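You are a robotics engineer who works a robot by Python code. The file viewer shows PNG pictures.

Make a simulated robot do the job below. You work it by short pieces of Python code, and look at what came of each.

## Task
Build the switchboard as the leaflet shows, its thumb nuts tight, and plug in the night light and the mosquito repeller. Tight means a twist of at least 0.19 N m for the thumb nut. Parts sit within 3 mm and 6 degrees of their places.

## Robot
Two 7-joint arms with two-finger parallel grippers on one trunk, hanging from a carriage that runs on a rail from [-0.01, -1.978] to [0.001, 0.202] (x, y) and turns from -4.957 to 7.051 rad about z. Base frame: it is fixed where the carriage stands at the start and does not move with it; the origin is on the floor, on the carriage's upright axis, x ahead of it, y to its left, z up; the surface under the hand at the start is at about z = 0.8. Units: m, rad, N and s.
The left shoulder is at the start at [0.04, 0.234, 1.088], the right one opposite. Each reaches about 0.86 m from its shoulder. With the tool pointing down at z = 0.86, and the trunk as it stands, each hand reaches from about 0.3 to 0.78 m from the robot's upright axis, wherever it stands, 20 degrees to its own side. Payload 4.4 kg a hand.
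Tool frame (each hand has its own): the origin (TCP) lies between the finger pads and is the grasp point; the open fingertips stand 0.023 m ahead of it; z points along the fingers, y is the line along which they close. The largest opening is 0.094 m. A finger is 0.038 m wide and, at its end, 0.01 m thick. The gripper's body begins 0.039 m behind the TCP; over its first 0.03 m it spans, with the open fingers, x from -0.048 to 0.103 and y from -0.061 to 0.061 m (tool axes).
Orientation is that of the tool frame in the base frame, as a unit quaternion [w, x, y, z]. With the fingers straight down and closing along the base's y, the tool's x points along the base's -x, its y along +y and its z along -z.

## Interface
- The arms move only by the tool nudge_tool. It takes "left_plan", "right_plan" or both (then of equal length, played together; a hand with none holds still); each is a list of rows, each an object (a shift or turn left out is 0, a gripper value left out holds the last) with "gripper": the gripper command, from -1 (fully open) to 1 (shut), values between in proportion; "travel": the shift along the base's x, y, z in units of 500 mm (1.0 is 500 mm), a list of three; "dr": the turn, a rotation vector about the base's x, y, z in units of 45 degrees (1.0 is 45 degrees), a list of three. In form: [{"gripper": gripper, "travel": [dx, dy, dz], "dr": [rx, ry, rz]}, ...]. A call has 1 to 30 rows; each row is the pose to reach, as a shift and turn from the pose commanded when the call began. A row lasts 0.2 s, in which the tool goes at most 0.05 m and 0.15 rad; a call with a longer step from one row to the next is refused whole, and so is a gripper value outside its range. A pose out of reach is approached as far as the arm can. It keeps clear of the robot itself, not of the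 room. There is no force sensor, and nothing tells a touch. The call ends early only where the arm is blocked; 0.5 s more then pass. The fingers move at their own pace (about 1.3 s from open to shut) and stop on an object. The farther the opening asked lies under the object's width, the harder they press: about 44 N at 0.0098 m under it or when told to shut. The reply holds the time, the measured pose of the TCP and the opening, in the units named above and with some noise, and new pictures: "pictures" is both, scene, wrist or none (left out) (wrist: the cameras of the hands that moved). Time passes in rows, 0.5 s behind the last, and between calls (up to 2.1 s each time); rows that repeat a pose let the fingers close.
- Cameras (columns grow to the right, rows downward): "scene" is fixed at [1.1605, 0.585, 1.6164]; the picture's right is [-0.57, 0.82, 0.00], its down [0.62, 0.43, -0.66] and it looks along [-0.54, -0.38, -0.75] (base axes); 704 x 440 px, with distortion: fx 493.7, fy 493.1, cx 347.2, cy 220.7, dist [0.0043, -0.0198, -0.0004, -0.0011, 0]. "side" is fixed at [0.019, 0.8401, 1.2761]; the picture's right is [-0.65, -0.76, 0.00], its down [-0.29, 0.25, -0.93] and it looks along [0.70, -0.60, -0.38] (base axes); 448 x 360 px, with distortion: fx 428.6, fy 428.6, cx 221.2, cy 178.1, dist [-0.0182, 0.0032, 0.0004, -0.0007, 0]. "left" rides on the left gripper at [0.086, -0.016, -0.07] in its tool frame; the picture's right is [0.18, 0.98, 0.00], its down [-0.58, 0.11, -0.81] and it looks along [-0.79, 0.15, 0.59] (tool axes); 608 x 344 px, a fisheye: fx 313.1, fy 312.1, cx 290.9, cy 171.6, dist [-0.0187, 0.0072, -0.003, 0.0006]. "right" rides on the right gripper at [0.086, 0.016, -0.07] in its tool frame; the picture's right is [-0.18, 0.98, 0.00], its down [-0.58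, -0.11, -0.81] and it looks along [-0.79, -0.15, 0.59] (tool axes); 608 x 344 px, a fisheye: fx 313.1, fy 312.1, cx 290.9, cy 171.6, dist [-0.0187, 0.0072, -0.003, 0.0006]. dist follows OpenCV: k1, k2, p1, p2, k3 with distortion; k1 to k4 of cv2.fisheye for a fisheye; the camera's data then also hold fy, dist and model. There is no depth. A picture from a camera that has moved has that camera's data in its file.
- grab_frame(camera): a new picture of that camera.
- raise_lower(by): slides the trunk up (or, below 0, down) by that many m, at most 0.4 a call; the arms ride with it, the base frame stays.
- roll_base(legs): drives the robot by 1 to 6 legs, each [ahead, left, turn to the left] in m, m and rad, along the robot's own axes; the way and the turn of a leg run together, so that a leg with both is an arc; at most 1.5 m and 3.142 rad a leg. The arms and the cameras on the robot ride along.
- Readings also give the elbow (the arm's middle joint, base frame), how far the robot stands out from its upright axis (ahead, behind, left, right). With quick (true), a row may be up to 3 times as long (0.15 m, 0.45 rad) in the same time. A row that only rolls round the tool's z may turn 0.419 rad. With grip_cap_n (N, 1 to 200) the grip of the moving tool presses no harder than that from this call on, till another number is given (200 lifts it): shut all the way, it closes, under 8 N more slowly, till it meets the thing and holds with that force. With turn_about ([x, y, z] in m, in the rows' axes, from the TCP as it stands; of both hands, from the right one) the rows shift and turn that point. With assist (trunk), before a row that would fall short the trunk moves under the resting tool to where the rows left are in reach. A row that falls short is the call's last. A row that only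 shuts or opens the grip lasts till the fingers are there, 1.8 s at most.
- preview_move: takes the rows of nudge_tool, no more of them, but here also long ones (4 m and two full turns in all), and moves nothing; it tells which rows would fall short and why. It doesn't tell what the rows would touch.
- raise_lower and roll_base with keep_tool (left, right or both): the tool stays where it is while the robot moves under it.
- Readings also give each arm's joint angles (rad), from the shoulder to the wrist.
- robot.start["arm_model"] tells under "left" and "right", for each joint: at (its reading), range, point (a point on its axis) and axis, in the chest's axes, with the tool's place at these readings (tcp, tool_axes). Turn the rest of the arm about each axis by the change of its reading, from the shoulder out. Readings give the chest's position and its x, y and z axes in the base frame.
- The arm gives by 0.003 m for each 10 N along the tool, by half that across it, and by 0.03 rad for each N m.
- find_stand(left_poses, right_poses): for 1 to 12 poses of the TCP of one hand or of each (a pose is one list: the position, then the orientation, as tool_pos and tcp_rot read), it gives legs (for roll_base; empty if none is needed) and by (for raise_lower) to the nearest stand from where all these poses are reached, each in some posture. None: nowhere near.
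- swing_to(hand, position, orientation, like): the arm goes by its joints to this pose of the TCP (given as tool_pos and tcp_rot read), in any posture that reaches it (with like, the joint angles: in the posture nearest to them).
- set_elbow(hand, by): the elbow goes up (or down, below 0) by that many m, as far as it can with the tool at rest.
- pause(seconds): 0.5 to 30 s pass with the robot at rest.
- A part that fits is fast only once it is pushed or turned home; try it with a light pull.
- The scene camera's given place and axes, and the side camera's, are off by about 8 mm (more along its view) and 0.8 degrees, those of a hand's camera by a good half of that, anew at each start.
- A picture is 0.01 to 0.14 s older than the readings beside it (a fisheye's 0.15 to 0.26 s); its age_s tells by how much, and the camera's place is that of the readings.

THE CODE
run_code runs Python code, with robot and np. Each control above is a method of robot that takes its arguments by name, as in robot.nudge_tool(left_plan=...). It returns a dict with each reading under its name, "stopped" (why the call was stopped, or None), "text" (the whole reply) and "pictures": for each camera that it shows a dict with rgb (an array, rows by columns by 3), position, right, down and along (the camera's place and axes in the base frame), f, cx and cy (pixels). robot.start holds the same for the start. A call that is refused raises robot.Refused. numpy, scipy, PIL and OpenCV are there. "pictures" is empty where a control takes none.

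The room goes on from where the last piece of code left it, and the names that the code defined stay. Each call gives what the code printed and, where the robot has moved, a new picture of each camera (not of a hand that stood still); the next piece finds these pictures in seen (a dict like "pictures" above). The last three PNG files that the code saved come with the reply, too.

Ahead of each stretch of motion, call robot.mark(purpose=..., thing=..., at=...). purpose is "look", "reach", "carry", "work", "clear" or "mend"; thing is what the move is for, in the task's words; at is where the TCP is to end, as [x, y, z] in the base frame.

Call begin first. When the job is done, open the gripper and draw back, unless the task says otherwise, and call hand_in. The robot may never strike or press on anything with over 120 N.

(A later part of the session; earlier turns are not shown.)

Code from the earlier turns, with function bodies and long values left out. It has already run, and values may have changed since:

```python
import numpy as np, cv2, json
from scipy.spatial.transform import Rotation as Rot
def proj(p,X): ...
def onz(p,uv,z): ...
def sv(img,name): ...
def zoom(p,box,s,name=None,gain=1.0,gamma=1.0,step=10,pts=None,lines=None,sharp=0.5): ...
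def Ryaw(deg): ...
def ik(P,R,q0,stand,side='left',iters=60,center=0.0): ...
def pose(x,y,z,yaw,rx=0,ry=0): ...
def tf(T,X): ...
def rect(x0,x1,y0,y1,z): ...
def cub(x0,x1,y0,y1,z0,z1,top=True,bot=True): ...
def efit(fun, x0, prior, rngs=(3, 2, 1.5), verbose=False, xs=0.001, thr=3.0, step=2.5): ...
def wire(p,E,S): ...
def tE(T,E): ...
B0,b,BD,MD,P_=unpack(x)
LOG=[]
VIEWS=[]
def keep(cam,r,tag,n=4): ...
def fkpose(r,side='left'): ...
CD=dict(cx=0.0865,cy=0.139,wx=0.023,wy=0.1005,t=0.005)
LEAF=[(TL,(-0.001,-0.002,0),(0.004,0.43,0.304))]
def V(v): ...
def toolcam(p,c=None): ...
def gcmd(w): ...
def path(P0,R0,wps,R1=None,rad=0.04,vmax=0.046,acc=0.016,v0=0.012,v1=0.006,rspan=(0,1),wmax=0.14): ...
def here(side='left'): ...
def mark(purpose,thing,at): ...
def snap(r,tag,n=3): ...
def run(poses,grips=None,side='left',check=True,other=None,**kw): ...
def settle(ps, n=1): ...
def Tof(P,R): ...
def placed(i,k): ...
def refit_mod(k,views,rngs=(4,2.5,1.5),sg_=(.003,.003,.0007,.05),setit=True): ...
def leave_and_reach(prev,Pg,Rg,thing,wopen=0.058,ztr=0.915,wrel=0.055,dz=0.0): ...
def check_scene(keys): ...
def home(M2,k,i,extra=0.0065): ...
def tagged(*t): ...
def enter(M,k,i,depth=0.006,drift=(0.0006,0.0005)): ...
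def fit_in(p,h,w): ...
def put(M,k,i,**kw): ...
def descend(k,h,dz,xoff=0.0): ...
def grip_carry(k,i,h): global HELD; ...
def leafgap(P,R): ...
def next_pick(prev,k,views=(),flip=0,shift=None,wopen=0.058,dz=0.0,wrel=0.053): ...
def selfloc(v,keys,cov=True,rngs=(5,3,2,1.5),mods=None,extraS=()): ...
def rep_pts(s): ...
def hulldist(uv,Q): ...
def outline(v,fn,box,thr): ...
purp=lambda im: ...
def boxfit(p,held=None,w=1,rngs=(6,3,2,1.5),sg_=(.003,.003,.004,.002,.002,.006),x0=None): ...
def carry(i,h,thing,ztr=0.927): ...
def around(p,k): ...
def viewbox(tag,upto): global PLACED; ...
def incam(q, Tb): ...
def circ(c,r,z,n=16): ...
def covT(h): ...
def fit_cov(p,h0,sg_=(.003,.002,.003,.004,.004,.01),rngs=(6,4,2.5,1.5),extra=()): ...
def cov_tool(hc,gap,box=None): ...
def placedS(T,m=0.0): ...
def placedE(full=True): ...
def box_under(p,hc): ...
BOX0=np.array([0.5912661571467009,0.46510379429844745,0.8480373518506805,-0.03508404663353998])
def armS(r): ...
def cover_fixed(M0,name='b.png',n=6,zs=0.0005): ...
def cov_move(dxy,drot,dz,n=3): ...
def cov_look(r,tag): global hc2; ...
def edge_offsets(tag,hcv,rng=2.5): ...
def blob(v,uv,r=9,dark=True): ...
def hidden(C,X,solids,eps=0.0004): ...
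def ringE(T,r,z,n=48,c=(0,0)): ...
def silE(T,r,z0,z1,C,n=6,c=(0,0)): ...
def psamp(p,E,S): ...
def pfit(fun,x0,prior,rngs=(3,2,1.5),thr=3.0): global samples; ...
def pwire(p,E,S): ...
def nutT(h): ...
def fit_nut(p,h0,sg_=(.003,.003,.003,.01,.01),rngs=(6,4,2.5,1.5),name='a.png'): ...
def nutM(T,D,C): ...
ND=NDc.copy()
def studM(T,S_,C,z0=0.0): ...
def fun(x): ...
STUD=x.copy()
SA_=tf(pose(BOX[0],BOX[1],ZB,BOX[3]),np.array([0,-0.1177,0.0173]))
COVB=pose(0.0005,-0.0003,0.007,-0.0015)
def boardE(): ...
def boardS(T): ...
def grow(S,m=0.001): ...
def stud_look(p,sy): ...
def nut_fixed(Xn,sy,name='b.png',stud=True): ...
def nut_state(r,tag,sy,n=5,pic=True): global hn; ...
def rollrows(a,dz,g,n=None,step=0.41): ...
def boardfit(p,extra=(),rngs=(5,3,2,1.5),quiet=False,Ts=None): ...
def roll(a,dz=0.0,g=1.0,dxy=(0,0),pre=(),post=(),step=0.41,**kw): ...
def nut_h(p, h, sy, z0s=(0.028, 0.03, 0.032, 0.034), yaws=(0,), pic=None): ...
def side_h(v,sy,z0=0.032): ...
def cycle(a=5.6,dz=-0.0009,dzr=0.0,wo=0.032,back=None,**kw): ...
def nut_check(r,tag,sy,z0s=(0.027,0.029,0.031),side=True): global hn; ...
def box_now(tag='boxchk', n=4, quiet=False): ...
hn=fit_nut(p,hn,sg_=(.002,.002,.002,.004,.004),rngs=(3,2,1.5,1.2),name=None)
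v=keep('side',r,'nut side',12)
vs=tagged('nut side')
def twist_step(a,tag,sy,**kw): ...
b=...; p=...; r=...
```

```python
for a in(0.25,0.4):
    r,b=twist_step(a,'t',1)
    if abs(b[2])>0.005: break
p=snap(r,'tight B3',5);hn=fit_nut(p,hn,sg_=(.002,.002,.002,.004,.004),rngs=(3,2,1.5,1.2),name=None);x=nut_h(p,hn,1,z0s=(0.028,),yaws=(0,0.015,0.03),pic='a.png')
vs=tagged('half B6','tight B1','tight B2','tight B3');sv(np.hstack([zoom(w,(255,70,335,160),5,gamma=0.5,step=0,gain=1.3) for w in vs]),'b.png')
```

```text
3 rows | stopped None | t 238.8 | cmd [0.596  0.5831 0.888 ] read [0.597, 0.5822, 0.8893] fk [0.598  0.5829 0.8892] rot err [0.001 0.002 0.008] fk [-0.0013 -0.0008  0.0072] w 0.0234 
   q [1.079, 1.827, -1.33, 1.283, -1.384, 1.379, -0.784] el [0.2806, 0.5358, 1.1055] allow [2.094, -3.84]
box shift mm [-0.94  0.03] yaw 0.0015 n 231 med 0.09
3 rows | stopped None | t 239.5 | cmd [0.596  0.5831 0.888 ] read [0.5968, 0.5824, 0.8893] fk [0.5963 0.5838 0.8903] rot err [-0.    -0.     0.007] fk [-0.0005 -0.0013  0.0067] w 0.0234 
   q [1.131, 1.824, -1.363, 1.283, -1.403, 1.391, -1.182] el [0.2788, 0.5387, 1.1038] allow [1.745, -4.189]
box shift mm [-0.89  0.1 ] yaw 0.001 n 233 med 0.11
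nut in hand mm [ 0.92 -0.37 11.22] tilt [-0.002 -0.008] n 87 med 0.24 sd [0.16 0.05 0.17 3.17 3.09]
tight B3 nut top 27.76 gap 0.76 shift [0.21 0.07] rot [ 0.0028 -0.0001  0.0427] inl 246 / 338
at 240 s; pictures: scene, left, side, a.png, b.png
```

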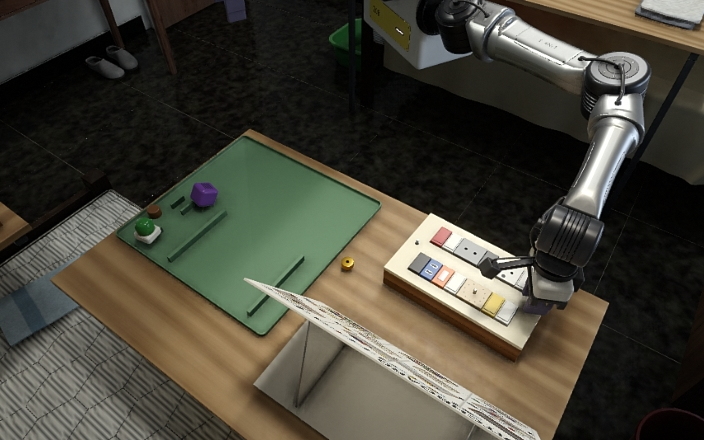

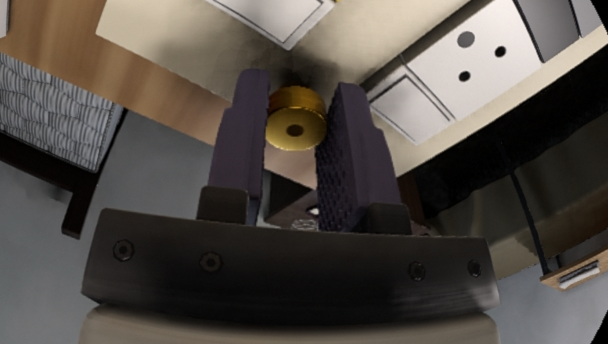

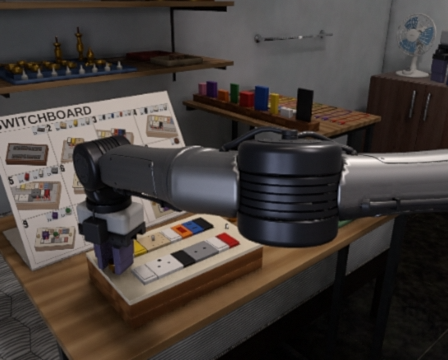

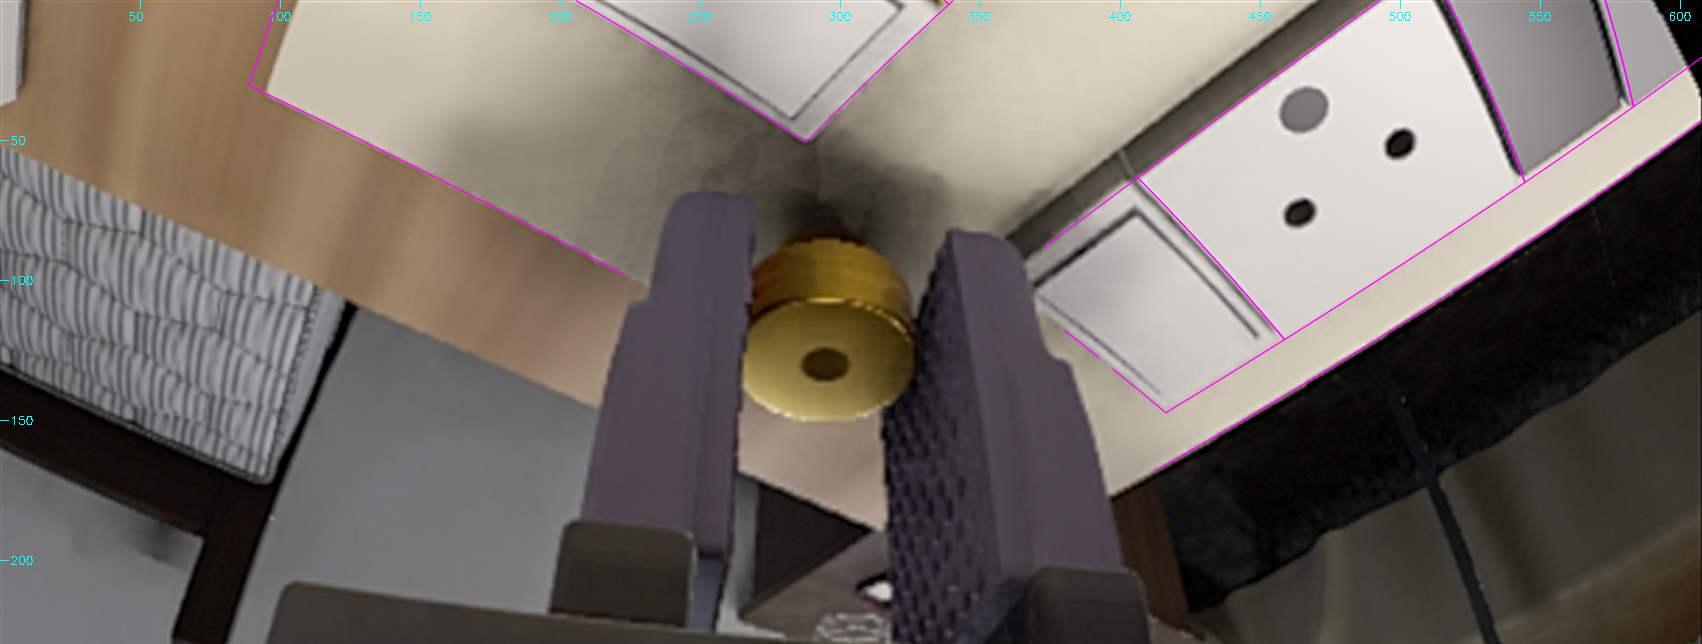

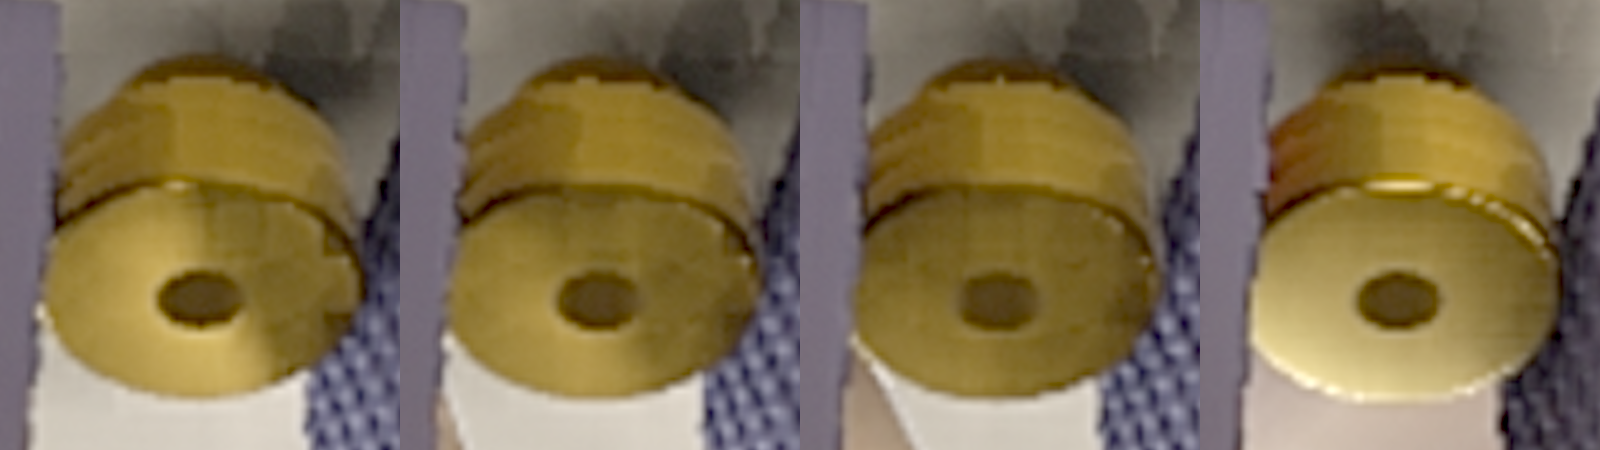

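```python
r,b=twist_step(0.15,'t',1,pre=[1.0],grip_cap_n=200)
if abs(b[2])<0.005: r,b=twist_step(0.4,'t',1)
```

```text
4 rows | stopped None | t 240.4 | cmd [0.596  0.5831 0.888 ] read [0.5968, 0.5824, 0.8893] fk [0.5955 0.5845 0.8906] rot err [ 0.002 -0.001  0.011] fk [-0.0003 -0.0002  0.0107] w 0.0234 
   q [1.127, 1.826, -1.361, 1.283, -1.401, 1.391, -1.33] el [0.2788, 0.5387, 1.1038] allow [1.571, -4.363]
box shift mm [-0.87  0.1 ] yaw 0.0008 n 231 med 0.12
3 rows | stopped None | t 241.1 | cmd [0.596  0.5831 0.888 ] read [0.5968, 0.5824, 0.8892] fk [0.5956 0.5846 0.8906] rot err [-0.003  0.     0.006] fk [ 0.0013 -0.0001  0.0073] w 0.0234 
   q [1.119, 1.826, -1.356, 1.283, -1.4, 1.389, -1.733] el [0.278, 0.5395, 1.1062] allow [1.222, -4.712]
box shift mm [-0.87  0.07] yaw 0.0009 n 225 med 0.11
at 241 s; pictures: scene, left, side
```

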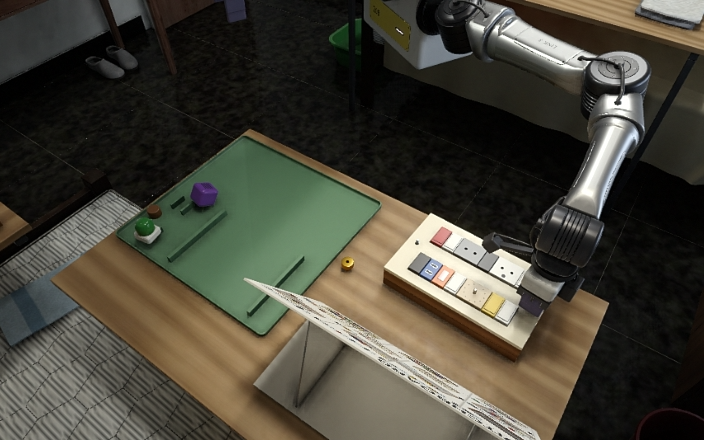

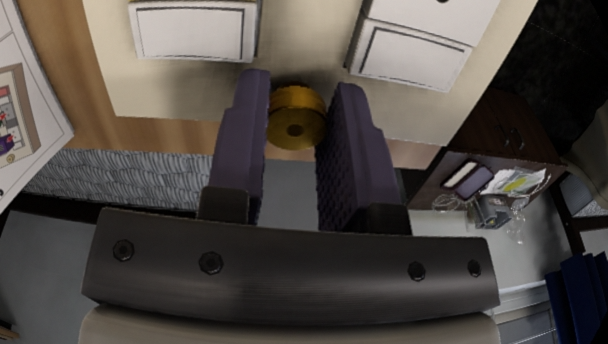

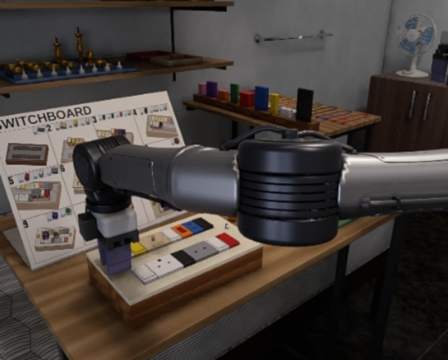

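```python
r=roll(-0.12,0.0,step=0.0201,post=[1.0]);box_now(n=6)
p=snap(r,'tight B4',5);hn=fit_nut(p,hn,sg_=(.002,.002,.002,.004,.004),rngs=(3,2,1.5,1.2),name=None);x=nut_h(p,hn,1,z0s=(0.0275,),yaws=(0,0.015,0.03),pic='a.png')
```

```text
7 rows | stopped None | t 242.6 | cmd [0.596  0.5831 0.888 ] read [0.5969, 0.5824, 0.8892] fk [0.5953 0.5844 0.8902] rot err [-0.    -0.     0.013] fk [0.0003 0.0016 0.0137] w 0.0234 
   q [1.117, 1.826, -1.356, 1.283, -1.398, 1.389, -1.847] el [0.2774, 0.5375, 1.1029] allow [1.047, -4.887]
box shift mm [-0.85  0.08] yaw 0.0009 n 223 med 0.11
nut in hand mm [ 0.29 -0.26 12.11] tilt [-0.002 -0.007] n 88 med 0.13 sd [0.15 0.06 0.16 3.42 2.78]
tight B4 nut top 28.6 gap 1.6 shift [-0.03 -0.55] rot [-0.002  -0.0018  0.0282] inl 294 / 366
at 243 s; pictures: scene, left, side, a.png
```

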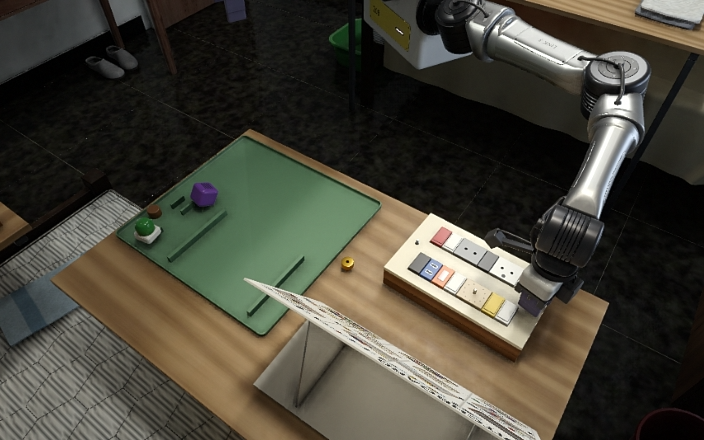

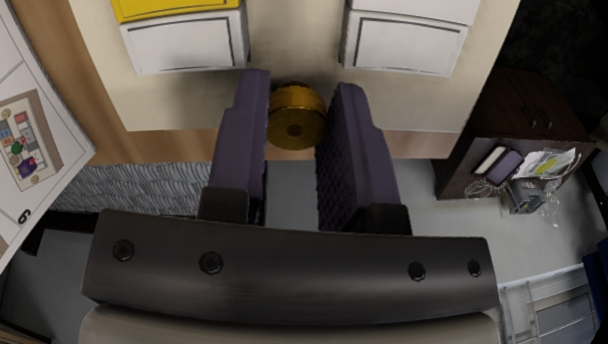

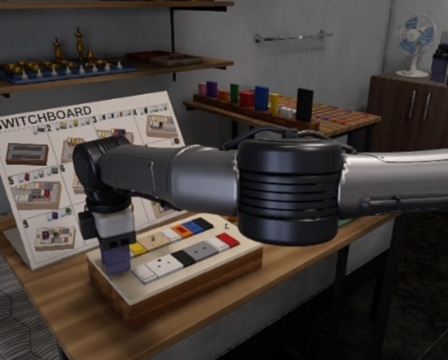

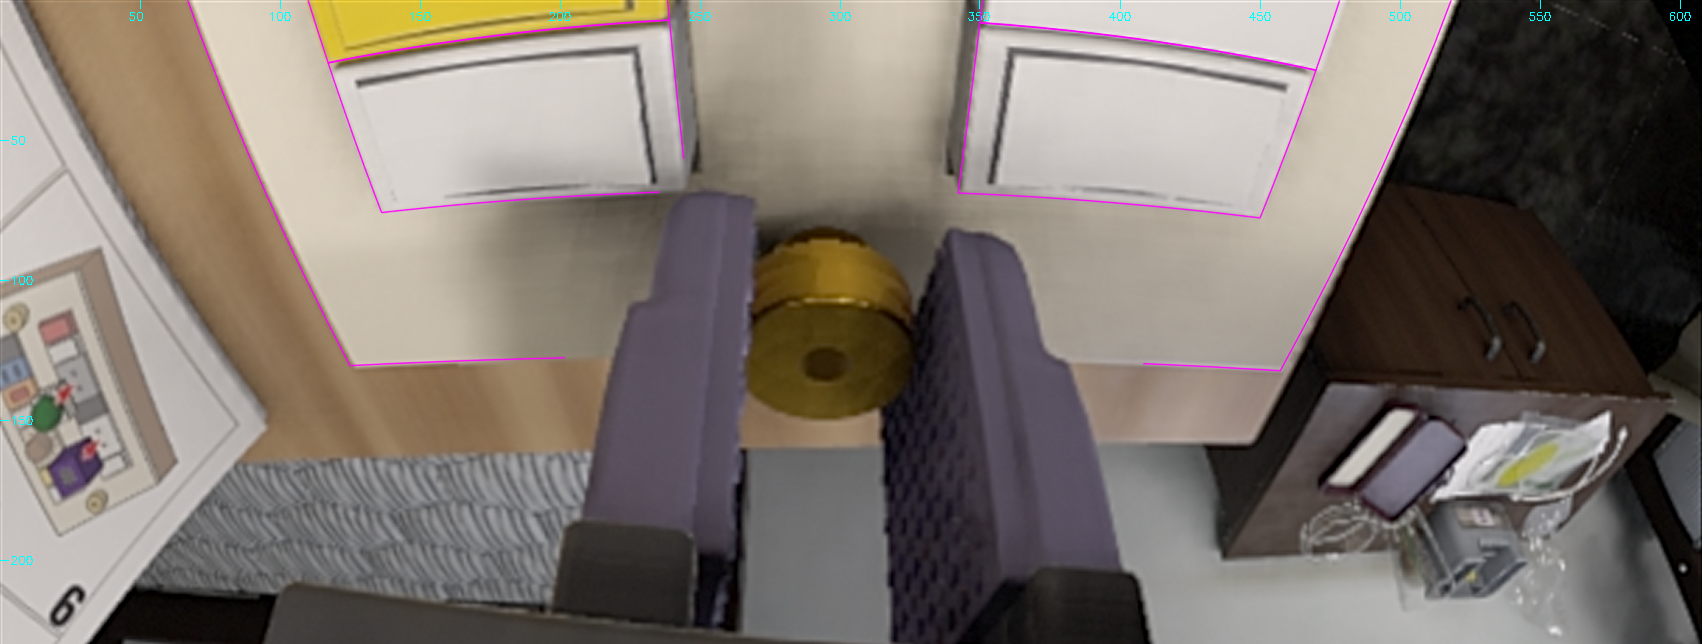

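```python
def rerr(r): return Rot.from_matrix(fkpose(r)[1]@here()[1].T).as_rotvec().round(4)
r=robot.pause(seconds=0.5);LOG.append(r);print('held',rerr(r),r['left_joint angles'],r['left_width'])
p=snap(r,'tight B5',5);x=nut_h(p,hn,1,z0s=(0.0275,),yaws=(0,0.015))
mark('clear','thumb nut',here()[0]);r=run([here()],gcmd(0.032),check=False);print('open',rerr(r))
r=roll(1.52,0.0,g=gcmd(0.032),post=[gcmd(0.032)]*2)
p=snap(r,'check B',6);hn=fit_nut(p,hn,sg_=(.002,.002,.002,.004,.004),rngs=(3,2,1.5,1.2),name=None);x=nut_h(p,hn,1,z0s=(0.026,0.028),yaws=(0,-0.015,-0.03),pic='a.png')
v=keep('side',r,'nut side',12);print('side',side_h(v,1,0.0275));box_now()
vs=tagged('nut side');sv(np.hstack([zoom(w,(100,248,132,280),14,gamma=0.7,step=10) for w in (vs[-4],vs[-3],vs[-2],vs[-1])]),'b.png')
```

```text
held [0.0003 0.0016 0.0067] [1.117, 1.826, -1.356, 1.283, -1.398, 1.389, -1.854] 0.0234
tight B5 nut top 28.62 gap 1.62 shift [-0.11 -0.55] rot [-0.0021 -0.0007  0.0101] inl 270 / 370
1 rows | stopped None | t 243.9 | pos [0.5969, 0.5824, 0.8892] err mm [ 0.9 -0.7  1.2] rot err [-0. -0.  0.] w 0.0324 
   q [1.117, 1.824, -1.356, 1.283, -1.398, 1.389, -1.861] el [0.2774, 0.5375, 1.1029] chest z 1.0716
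open [-0.0005  0.002  -0.0021]
6 rows | stopped None | t 245.3 | cmd [0.596  0.5831 0.888 ] read [0.5968, 0.5822, 0.8891] fk [0.5974 0.5823 0.8902] rot err [ 0.    -0.     0.002] fk [-0.0016 -0.0003  0.0036] w 0.0324 
   q [1.052, 1.831, -1.307, 1.283, -1.375, 1.379, -0.34] el [0.2778, 0.5392, 1.1078] allow [2.618, -3.316]
nut in hand mm [ 0.12 -0.33 11.66] tilt [-0.005 -0.008] n 110 med 0.11 sd [0.13 0.03 0.13 2.96 2.99]
check B nut top 28.46 gap 1.46 shift [ 0.82 -0.44] rot [ 0.0009 -0.0067  0.0028] inl 467 / 633
side (array([115.28, 260.56]), np.float64(-0.29), np.float64(27.91))
box shift mm [-0.9   0.09] yaw 0.001 n 233 med 0.1
at 245 s; pictures: scene, left, side, a.png, b.png
```

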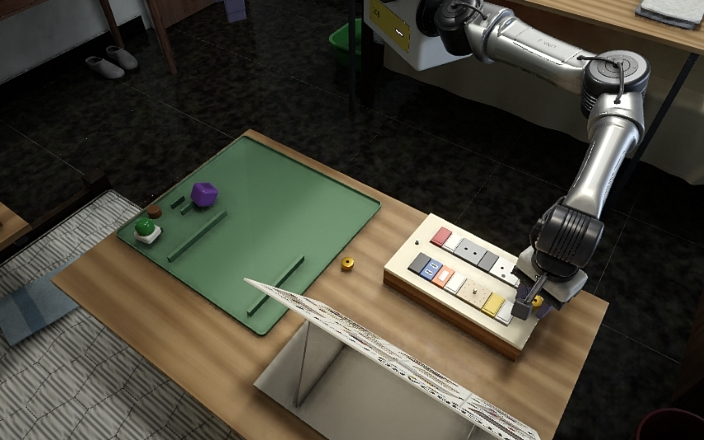

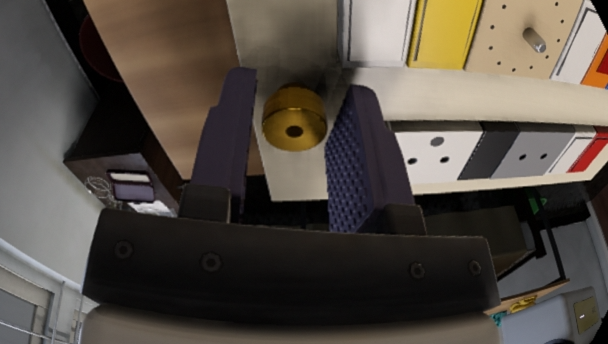

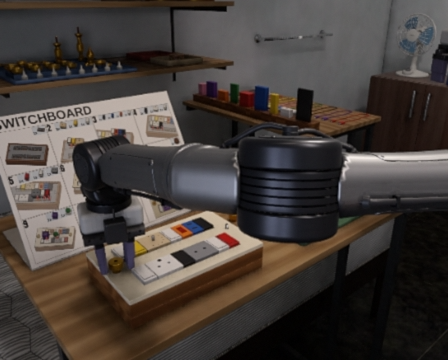

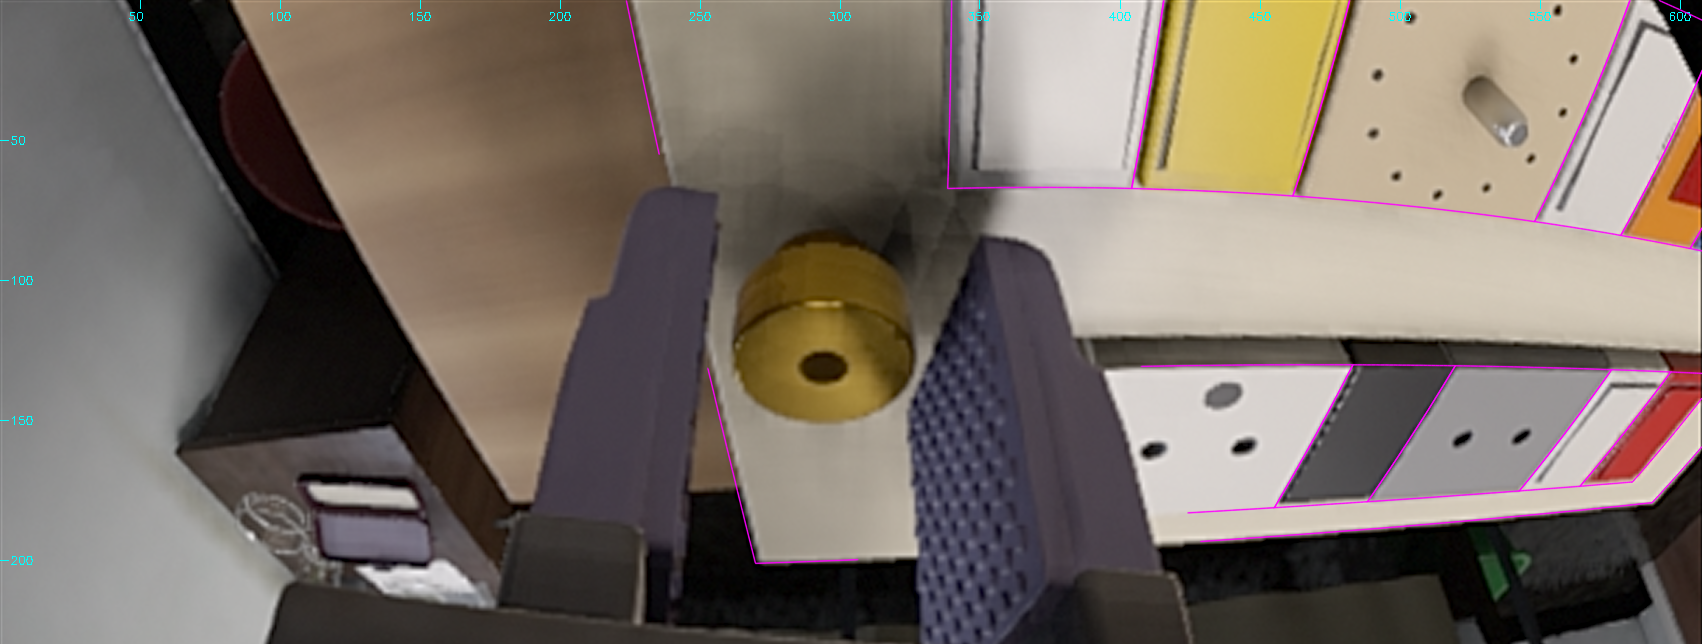

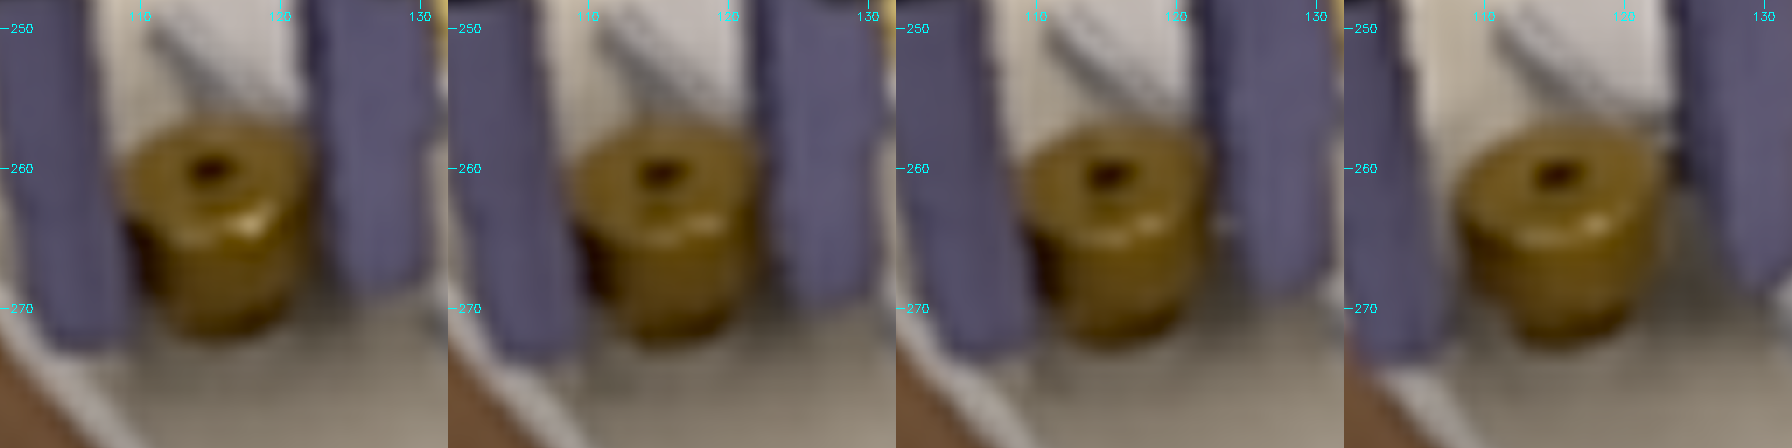

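```python
BEXTRA=[(pose(0,0.1177,0.0277,0),0.0135,-0.021,0.001)]
P0,R0=here();Pg=np.array([0.6793,0.2460,0.8204+0.0135]);Rg=Ryaw(260)
ps=settle(path(P0,R0,[[P0[0],P0[1],0.93],[Pg[0],Pg[1],0.915],Pg],Rg,rad=[(0.018,0.06),(0.05,0.04)],rspan=(0.03,0.88)))
print(len(ps),min(leafgap(*p).min() for p in ps));print(np.array([np.r_[p[0],np.degrees(Rot.from_matrix(p[1]@R0.T).magnitude())] for p in ps]).round(3))
mark('reach','thumb nut',Pg);r=run(ps,[gcmd(0.032)]*2+[gcmd(0.038)]*(len(ps)-2))
p=snap(r,'around n2',6);hn=fit_nut(p,[0,0,0.014,0,0],sg_=(.003,.003,.003,.003,.003),rngs=(6,4,2.5,1.5,1.2))
print(onz(toolcam(p),blob(p,proj(toolcam(p),hn[:3])[0],11),0.014)*1000,fkpose(r)[0])
```

```text
18 0.054
[[ 0.596  0.583  0.907  0.722]
 [ 0.601  0.562  0.926  6.364]
 [ 0.609  0.529  0.928 14.002]
 [ 0.616  0.502  0.926 21.641]
 [ 0.622  0.476  0.925 29.279]
 [ 0.628  0.452  0.924 36.917]
 [ 0.634  0.429  0.923 44.555]
 [ 0.64   0.406  0.922 52.193]
 [ 0.646  0.382  0.921 59.832]
 [ 0.652  0.358  0.92  67.47 ]
 [ 0.658  0.333  0.919 75.108]
 [ 0.665  0.305  0.918 82.746]
 [ 0.673  0.273  0.914 90.384]
 [ 0.679  0.248  0.89  96.473]
 [ 0.679  0.246  0.863 96.887]
 [ 0.679  0.246  0.844 96.887]
 [ 0.679  0.246  0.835 96.887]
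 [ 0.679  0.246  0.834 96.887]]
18 rows | stopped None | t 249.3 | pos [0.6804, 0.2449, 0.8341] err mm [ 1.1 -1.1  0.2] rot err [ 0.003 -0.    -0.004] w 0.0384 
   q [1.094, 1.311, -1.162, 1.573, -1.689, 1.518, 2.135] el [0.4212, 0.44, 1.0161] chest z 1.0626
nut in hand mm [ 1.19 -1.36 11.63] tilt [-0.001 -0.002] n 103 med 0.14 sd [0.16 0.04 0.16 2.75 2.78]
[[-0.9761 -0.8565 14.    ]] [0.6805 0.2469 0.8337]
at 249 s; pictures: scene, left, side, a.png
```

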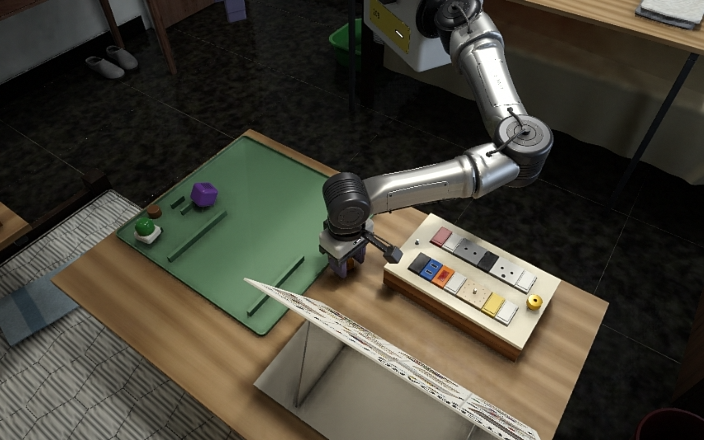

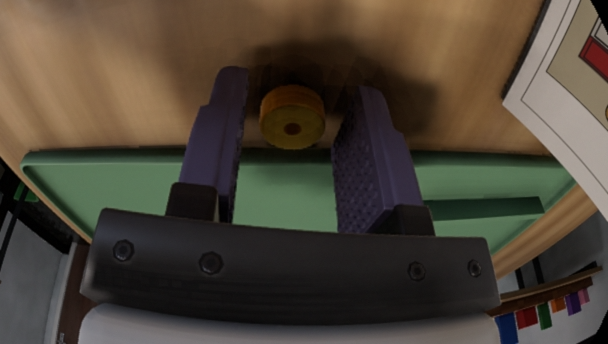

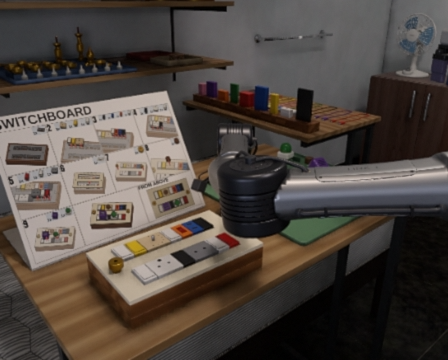

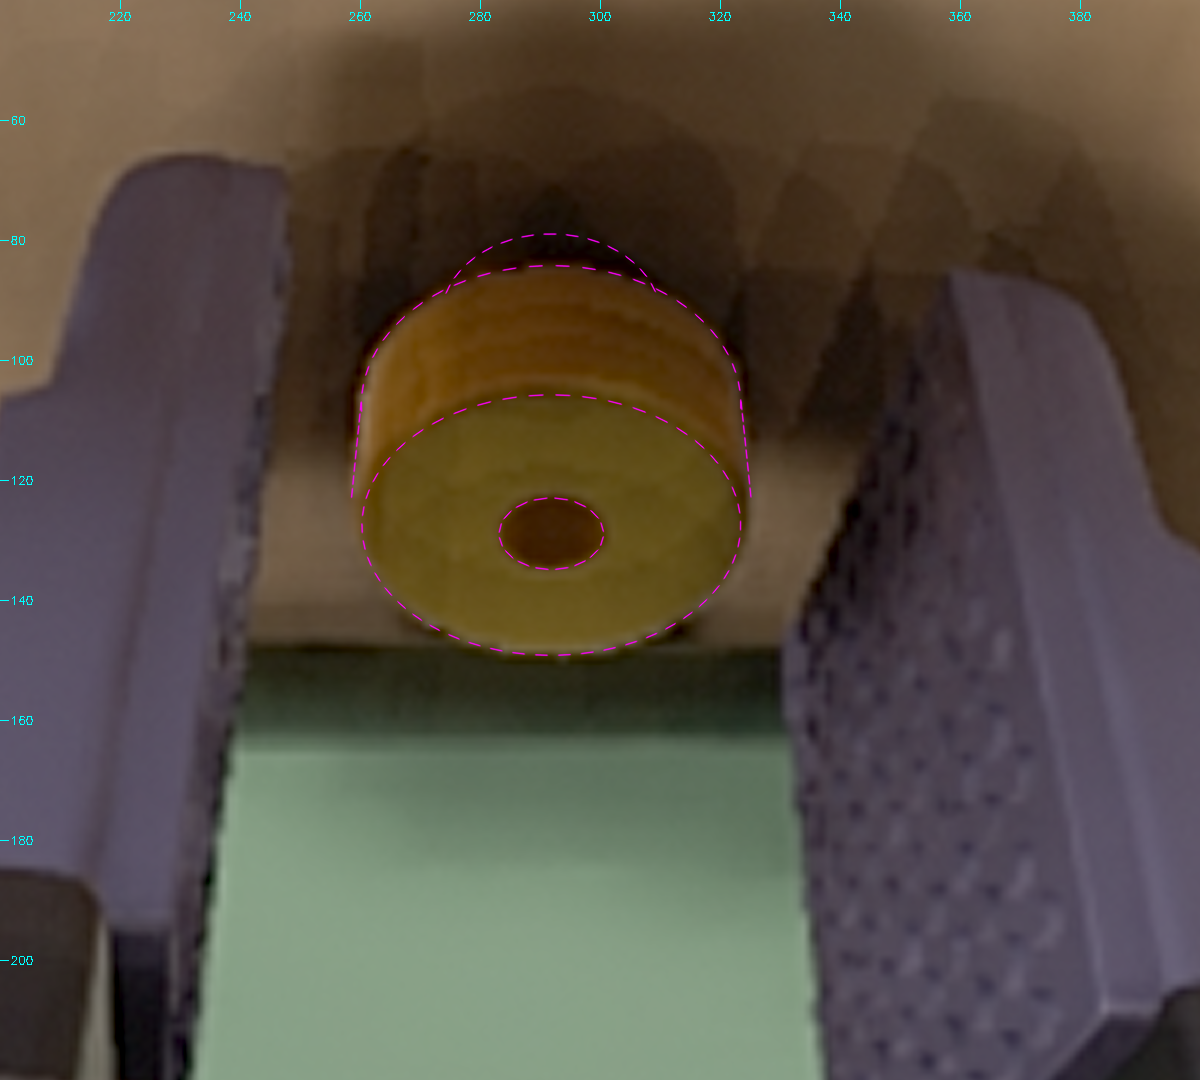

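```python
P0,R0=here();P1=P0+R0@np.array([0.0006,-0.0012,0.0])
mark('reach','thumb nut',P1)
r=run([(P1,R0),(P1,R0)],[gcmd(0.030),1.0],grip_cap_n=30)
p=snap(r,'grip n2',6);hn=fit_nut(p,[0,0,0.0125,0,0],sg_=(.002,.002,.002,.004,.004),rngs=(3,2,1.5,1.2))
q=np.array(r['left_joint angles']);st=(0.0,-0.501,1.064)
Ph=SA_+[-0.0004,0.0002,0.0325+0.015]
for yw in (305,315):
    qq=q.copy()
    for f in np.linspace(0,1,15): qq,e,el=ik(P1+(Ph-P1)*f,Ryaw(260+(yw-260)*f),qq,st)
    print(yw,qq.round(2),e.round(4),el.round(2))
```

```text
2 rows | stopped None | t 250.6 | pos [0.6791, 0.246, 0.8341] err mm [ 0.9 -0.8  0.2] rot err [ 0.002  0.001 -0.002] w 0.0241 
   q [1.091, 1.316, -1.162, 1.58, -1.689, 1.515, 2.138] el [0.4174, 0.4406, 1.0153] chest z 1.0626
nut in hand mm [ 0.87 -0.33 11.48] tilt [ 0.001 -0.001] n 86 med 0.16 sd [0.17 0.06 0.18 3.63 3.52]
305 [ 1.1   1.72 -1.13  1.87 -1.52  1.52  2.85] 0.0 [0.31 0.52 1.09]
315 [ 1.09  1.72 -1.12  1.87 -1.51  1.52  3.  ] 0.0054 [0.31 0.52 1.09]
at 251 s; pictures: scene, left, side, a.png
```

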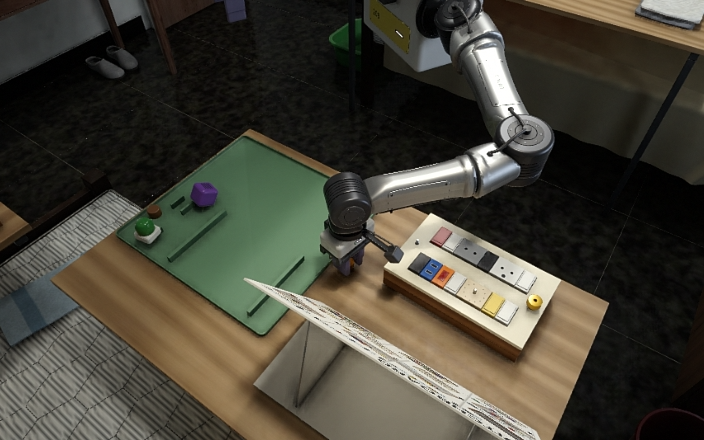

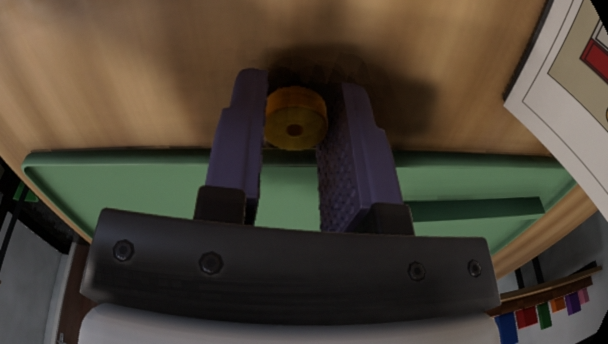

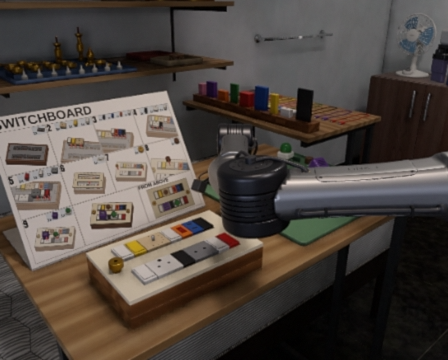

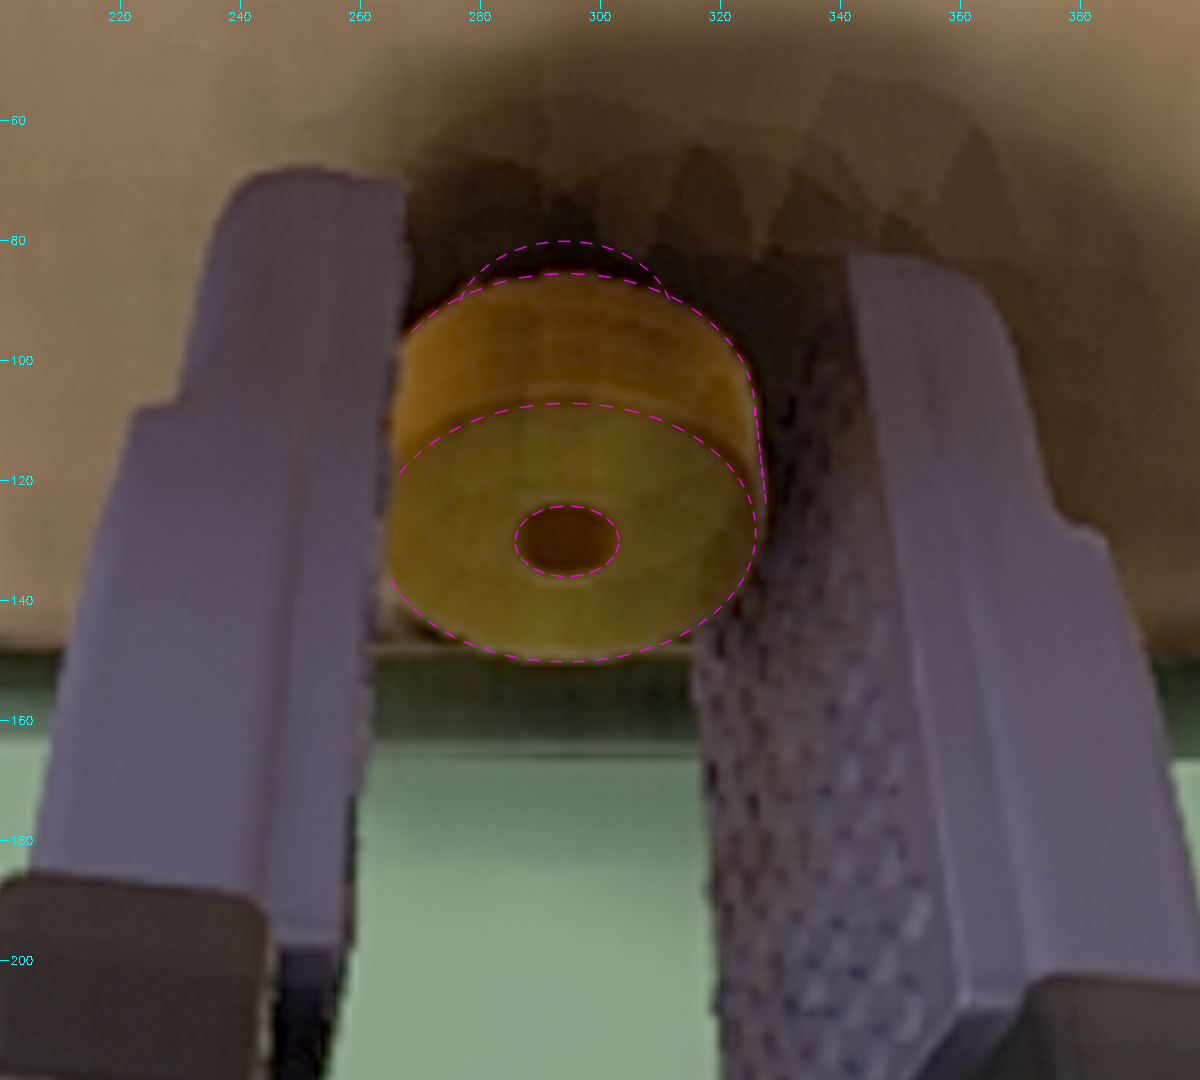

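```python
P0,R0=here();Rg=Ryaw(298)
ps=settle(path(P0,R0,[[P0[0],P0[1],0.925],[Ph[0],Ph[1],0.925],Ph],Rg,rad=[(0.06,0.06),(0.04,0.012)],rspan=(0.15,0.95)))
print(np.array([np.r_[p[0],np.degrees(Rot.from_matrix(p[1]@R0.T).magnitude())] for p in ps]).round(3))
mark('carry','thumb nut',Ph);r=run(ps,1.0)
p=snap(r,'hover studA',8);hn=fit_nut(p,hn,sg_=(.001,.001,.001,.004,.004),rngs=(2,1.5,1.2),name=None)
tc=toolcam(p);Sn=nutM(nutT(hn),ND,tc['position'])[1];Tb,L=boardfit(p,grow(Sn))
zoom(p,(0,0,608,260),2.6,'a.png',gamma=0.7,step=20,lines=wire(*L))
E,S=studM(Tb,np.r_[-0.0003,-0.1175,STUD[2:]],tc['position'],0.007)
a=zoom(p,(272,45,318,95),18,gamma=0.7,step=10,lines=pwire(tc,E,S),sharp=0.2);b=zoom(p,(272,45,318,95),18,gamma=0.7,step=10,sharp=0.2)
sv(np.hstack([a,b]),'b.png')
top=tf(Tb,np.r_[-0.0003,-0.1175,STUD[2]]);print(top*1000,proj(tc,top),fkpose(r)[0])
```

```text
[[ 0.678  0.247  0.851  0.   ]
 [ 0.677  0.248  0.881  2.199]
 [ 0.668  0.258  0.91   9.286]
 [ 0.653  0.275  0.923 16.452]
 [ 0.636  0.294  0.925 23.617]
 [ 0.617  0.314  0.925 30.751]
 [ 0.601  0.333  0.924 35.786]
 [ 0.59   0.345  0.92  38.   ]
 [ 0.587  0.347  0.913 38.   ]
 [ 0.587  0.348  0.912 38.   ]]
10 rows | stopped None | t 252.9 | pos [0.5866, 0.348, 0.9123] err mm [-0.4  0.1  0.1] rot err [ 0.    -0.    -0.002] w 0.0241 
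   q [1.093, 1.717, -1.124, 1.869, -1.513, 1.525, 2.723] el [0.3117, 0.5201, 1.0868] chest z 1.0626
nut in hand mm [-0.39 -0.14 12.75] tilt [-0.    -0.002] n 90 med 0.09 sd [0.13 0.05 0.14 3.19 2.75]
board d mm [-0.13  1.28  1.55] rad [ 0.0034  0.0061 -0.003 ] inl 336 n 380 med 0.12 sd [0.08 0.04 0.08 0.77 0.82 0.78]
[ 0.114   1.2255 47.8733] [[296.924   73.4108]] [0.5873 0.348  0.912 ]
at 253 s; pictures: scene, left, side, a.png, b.png
```

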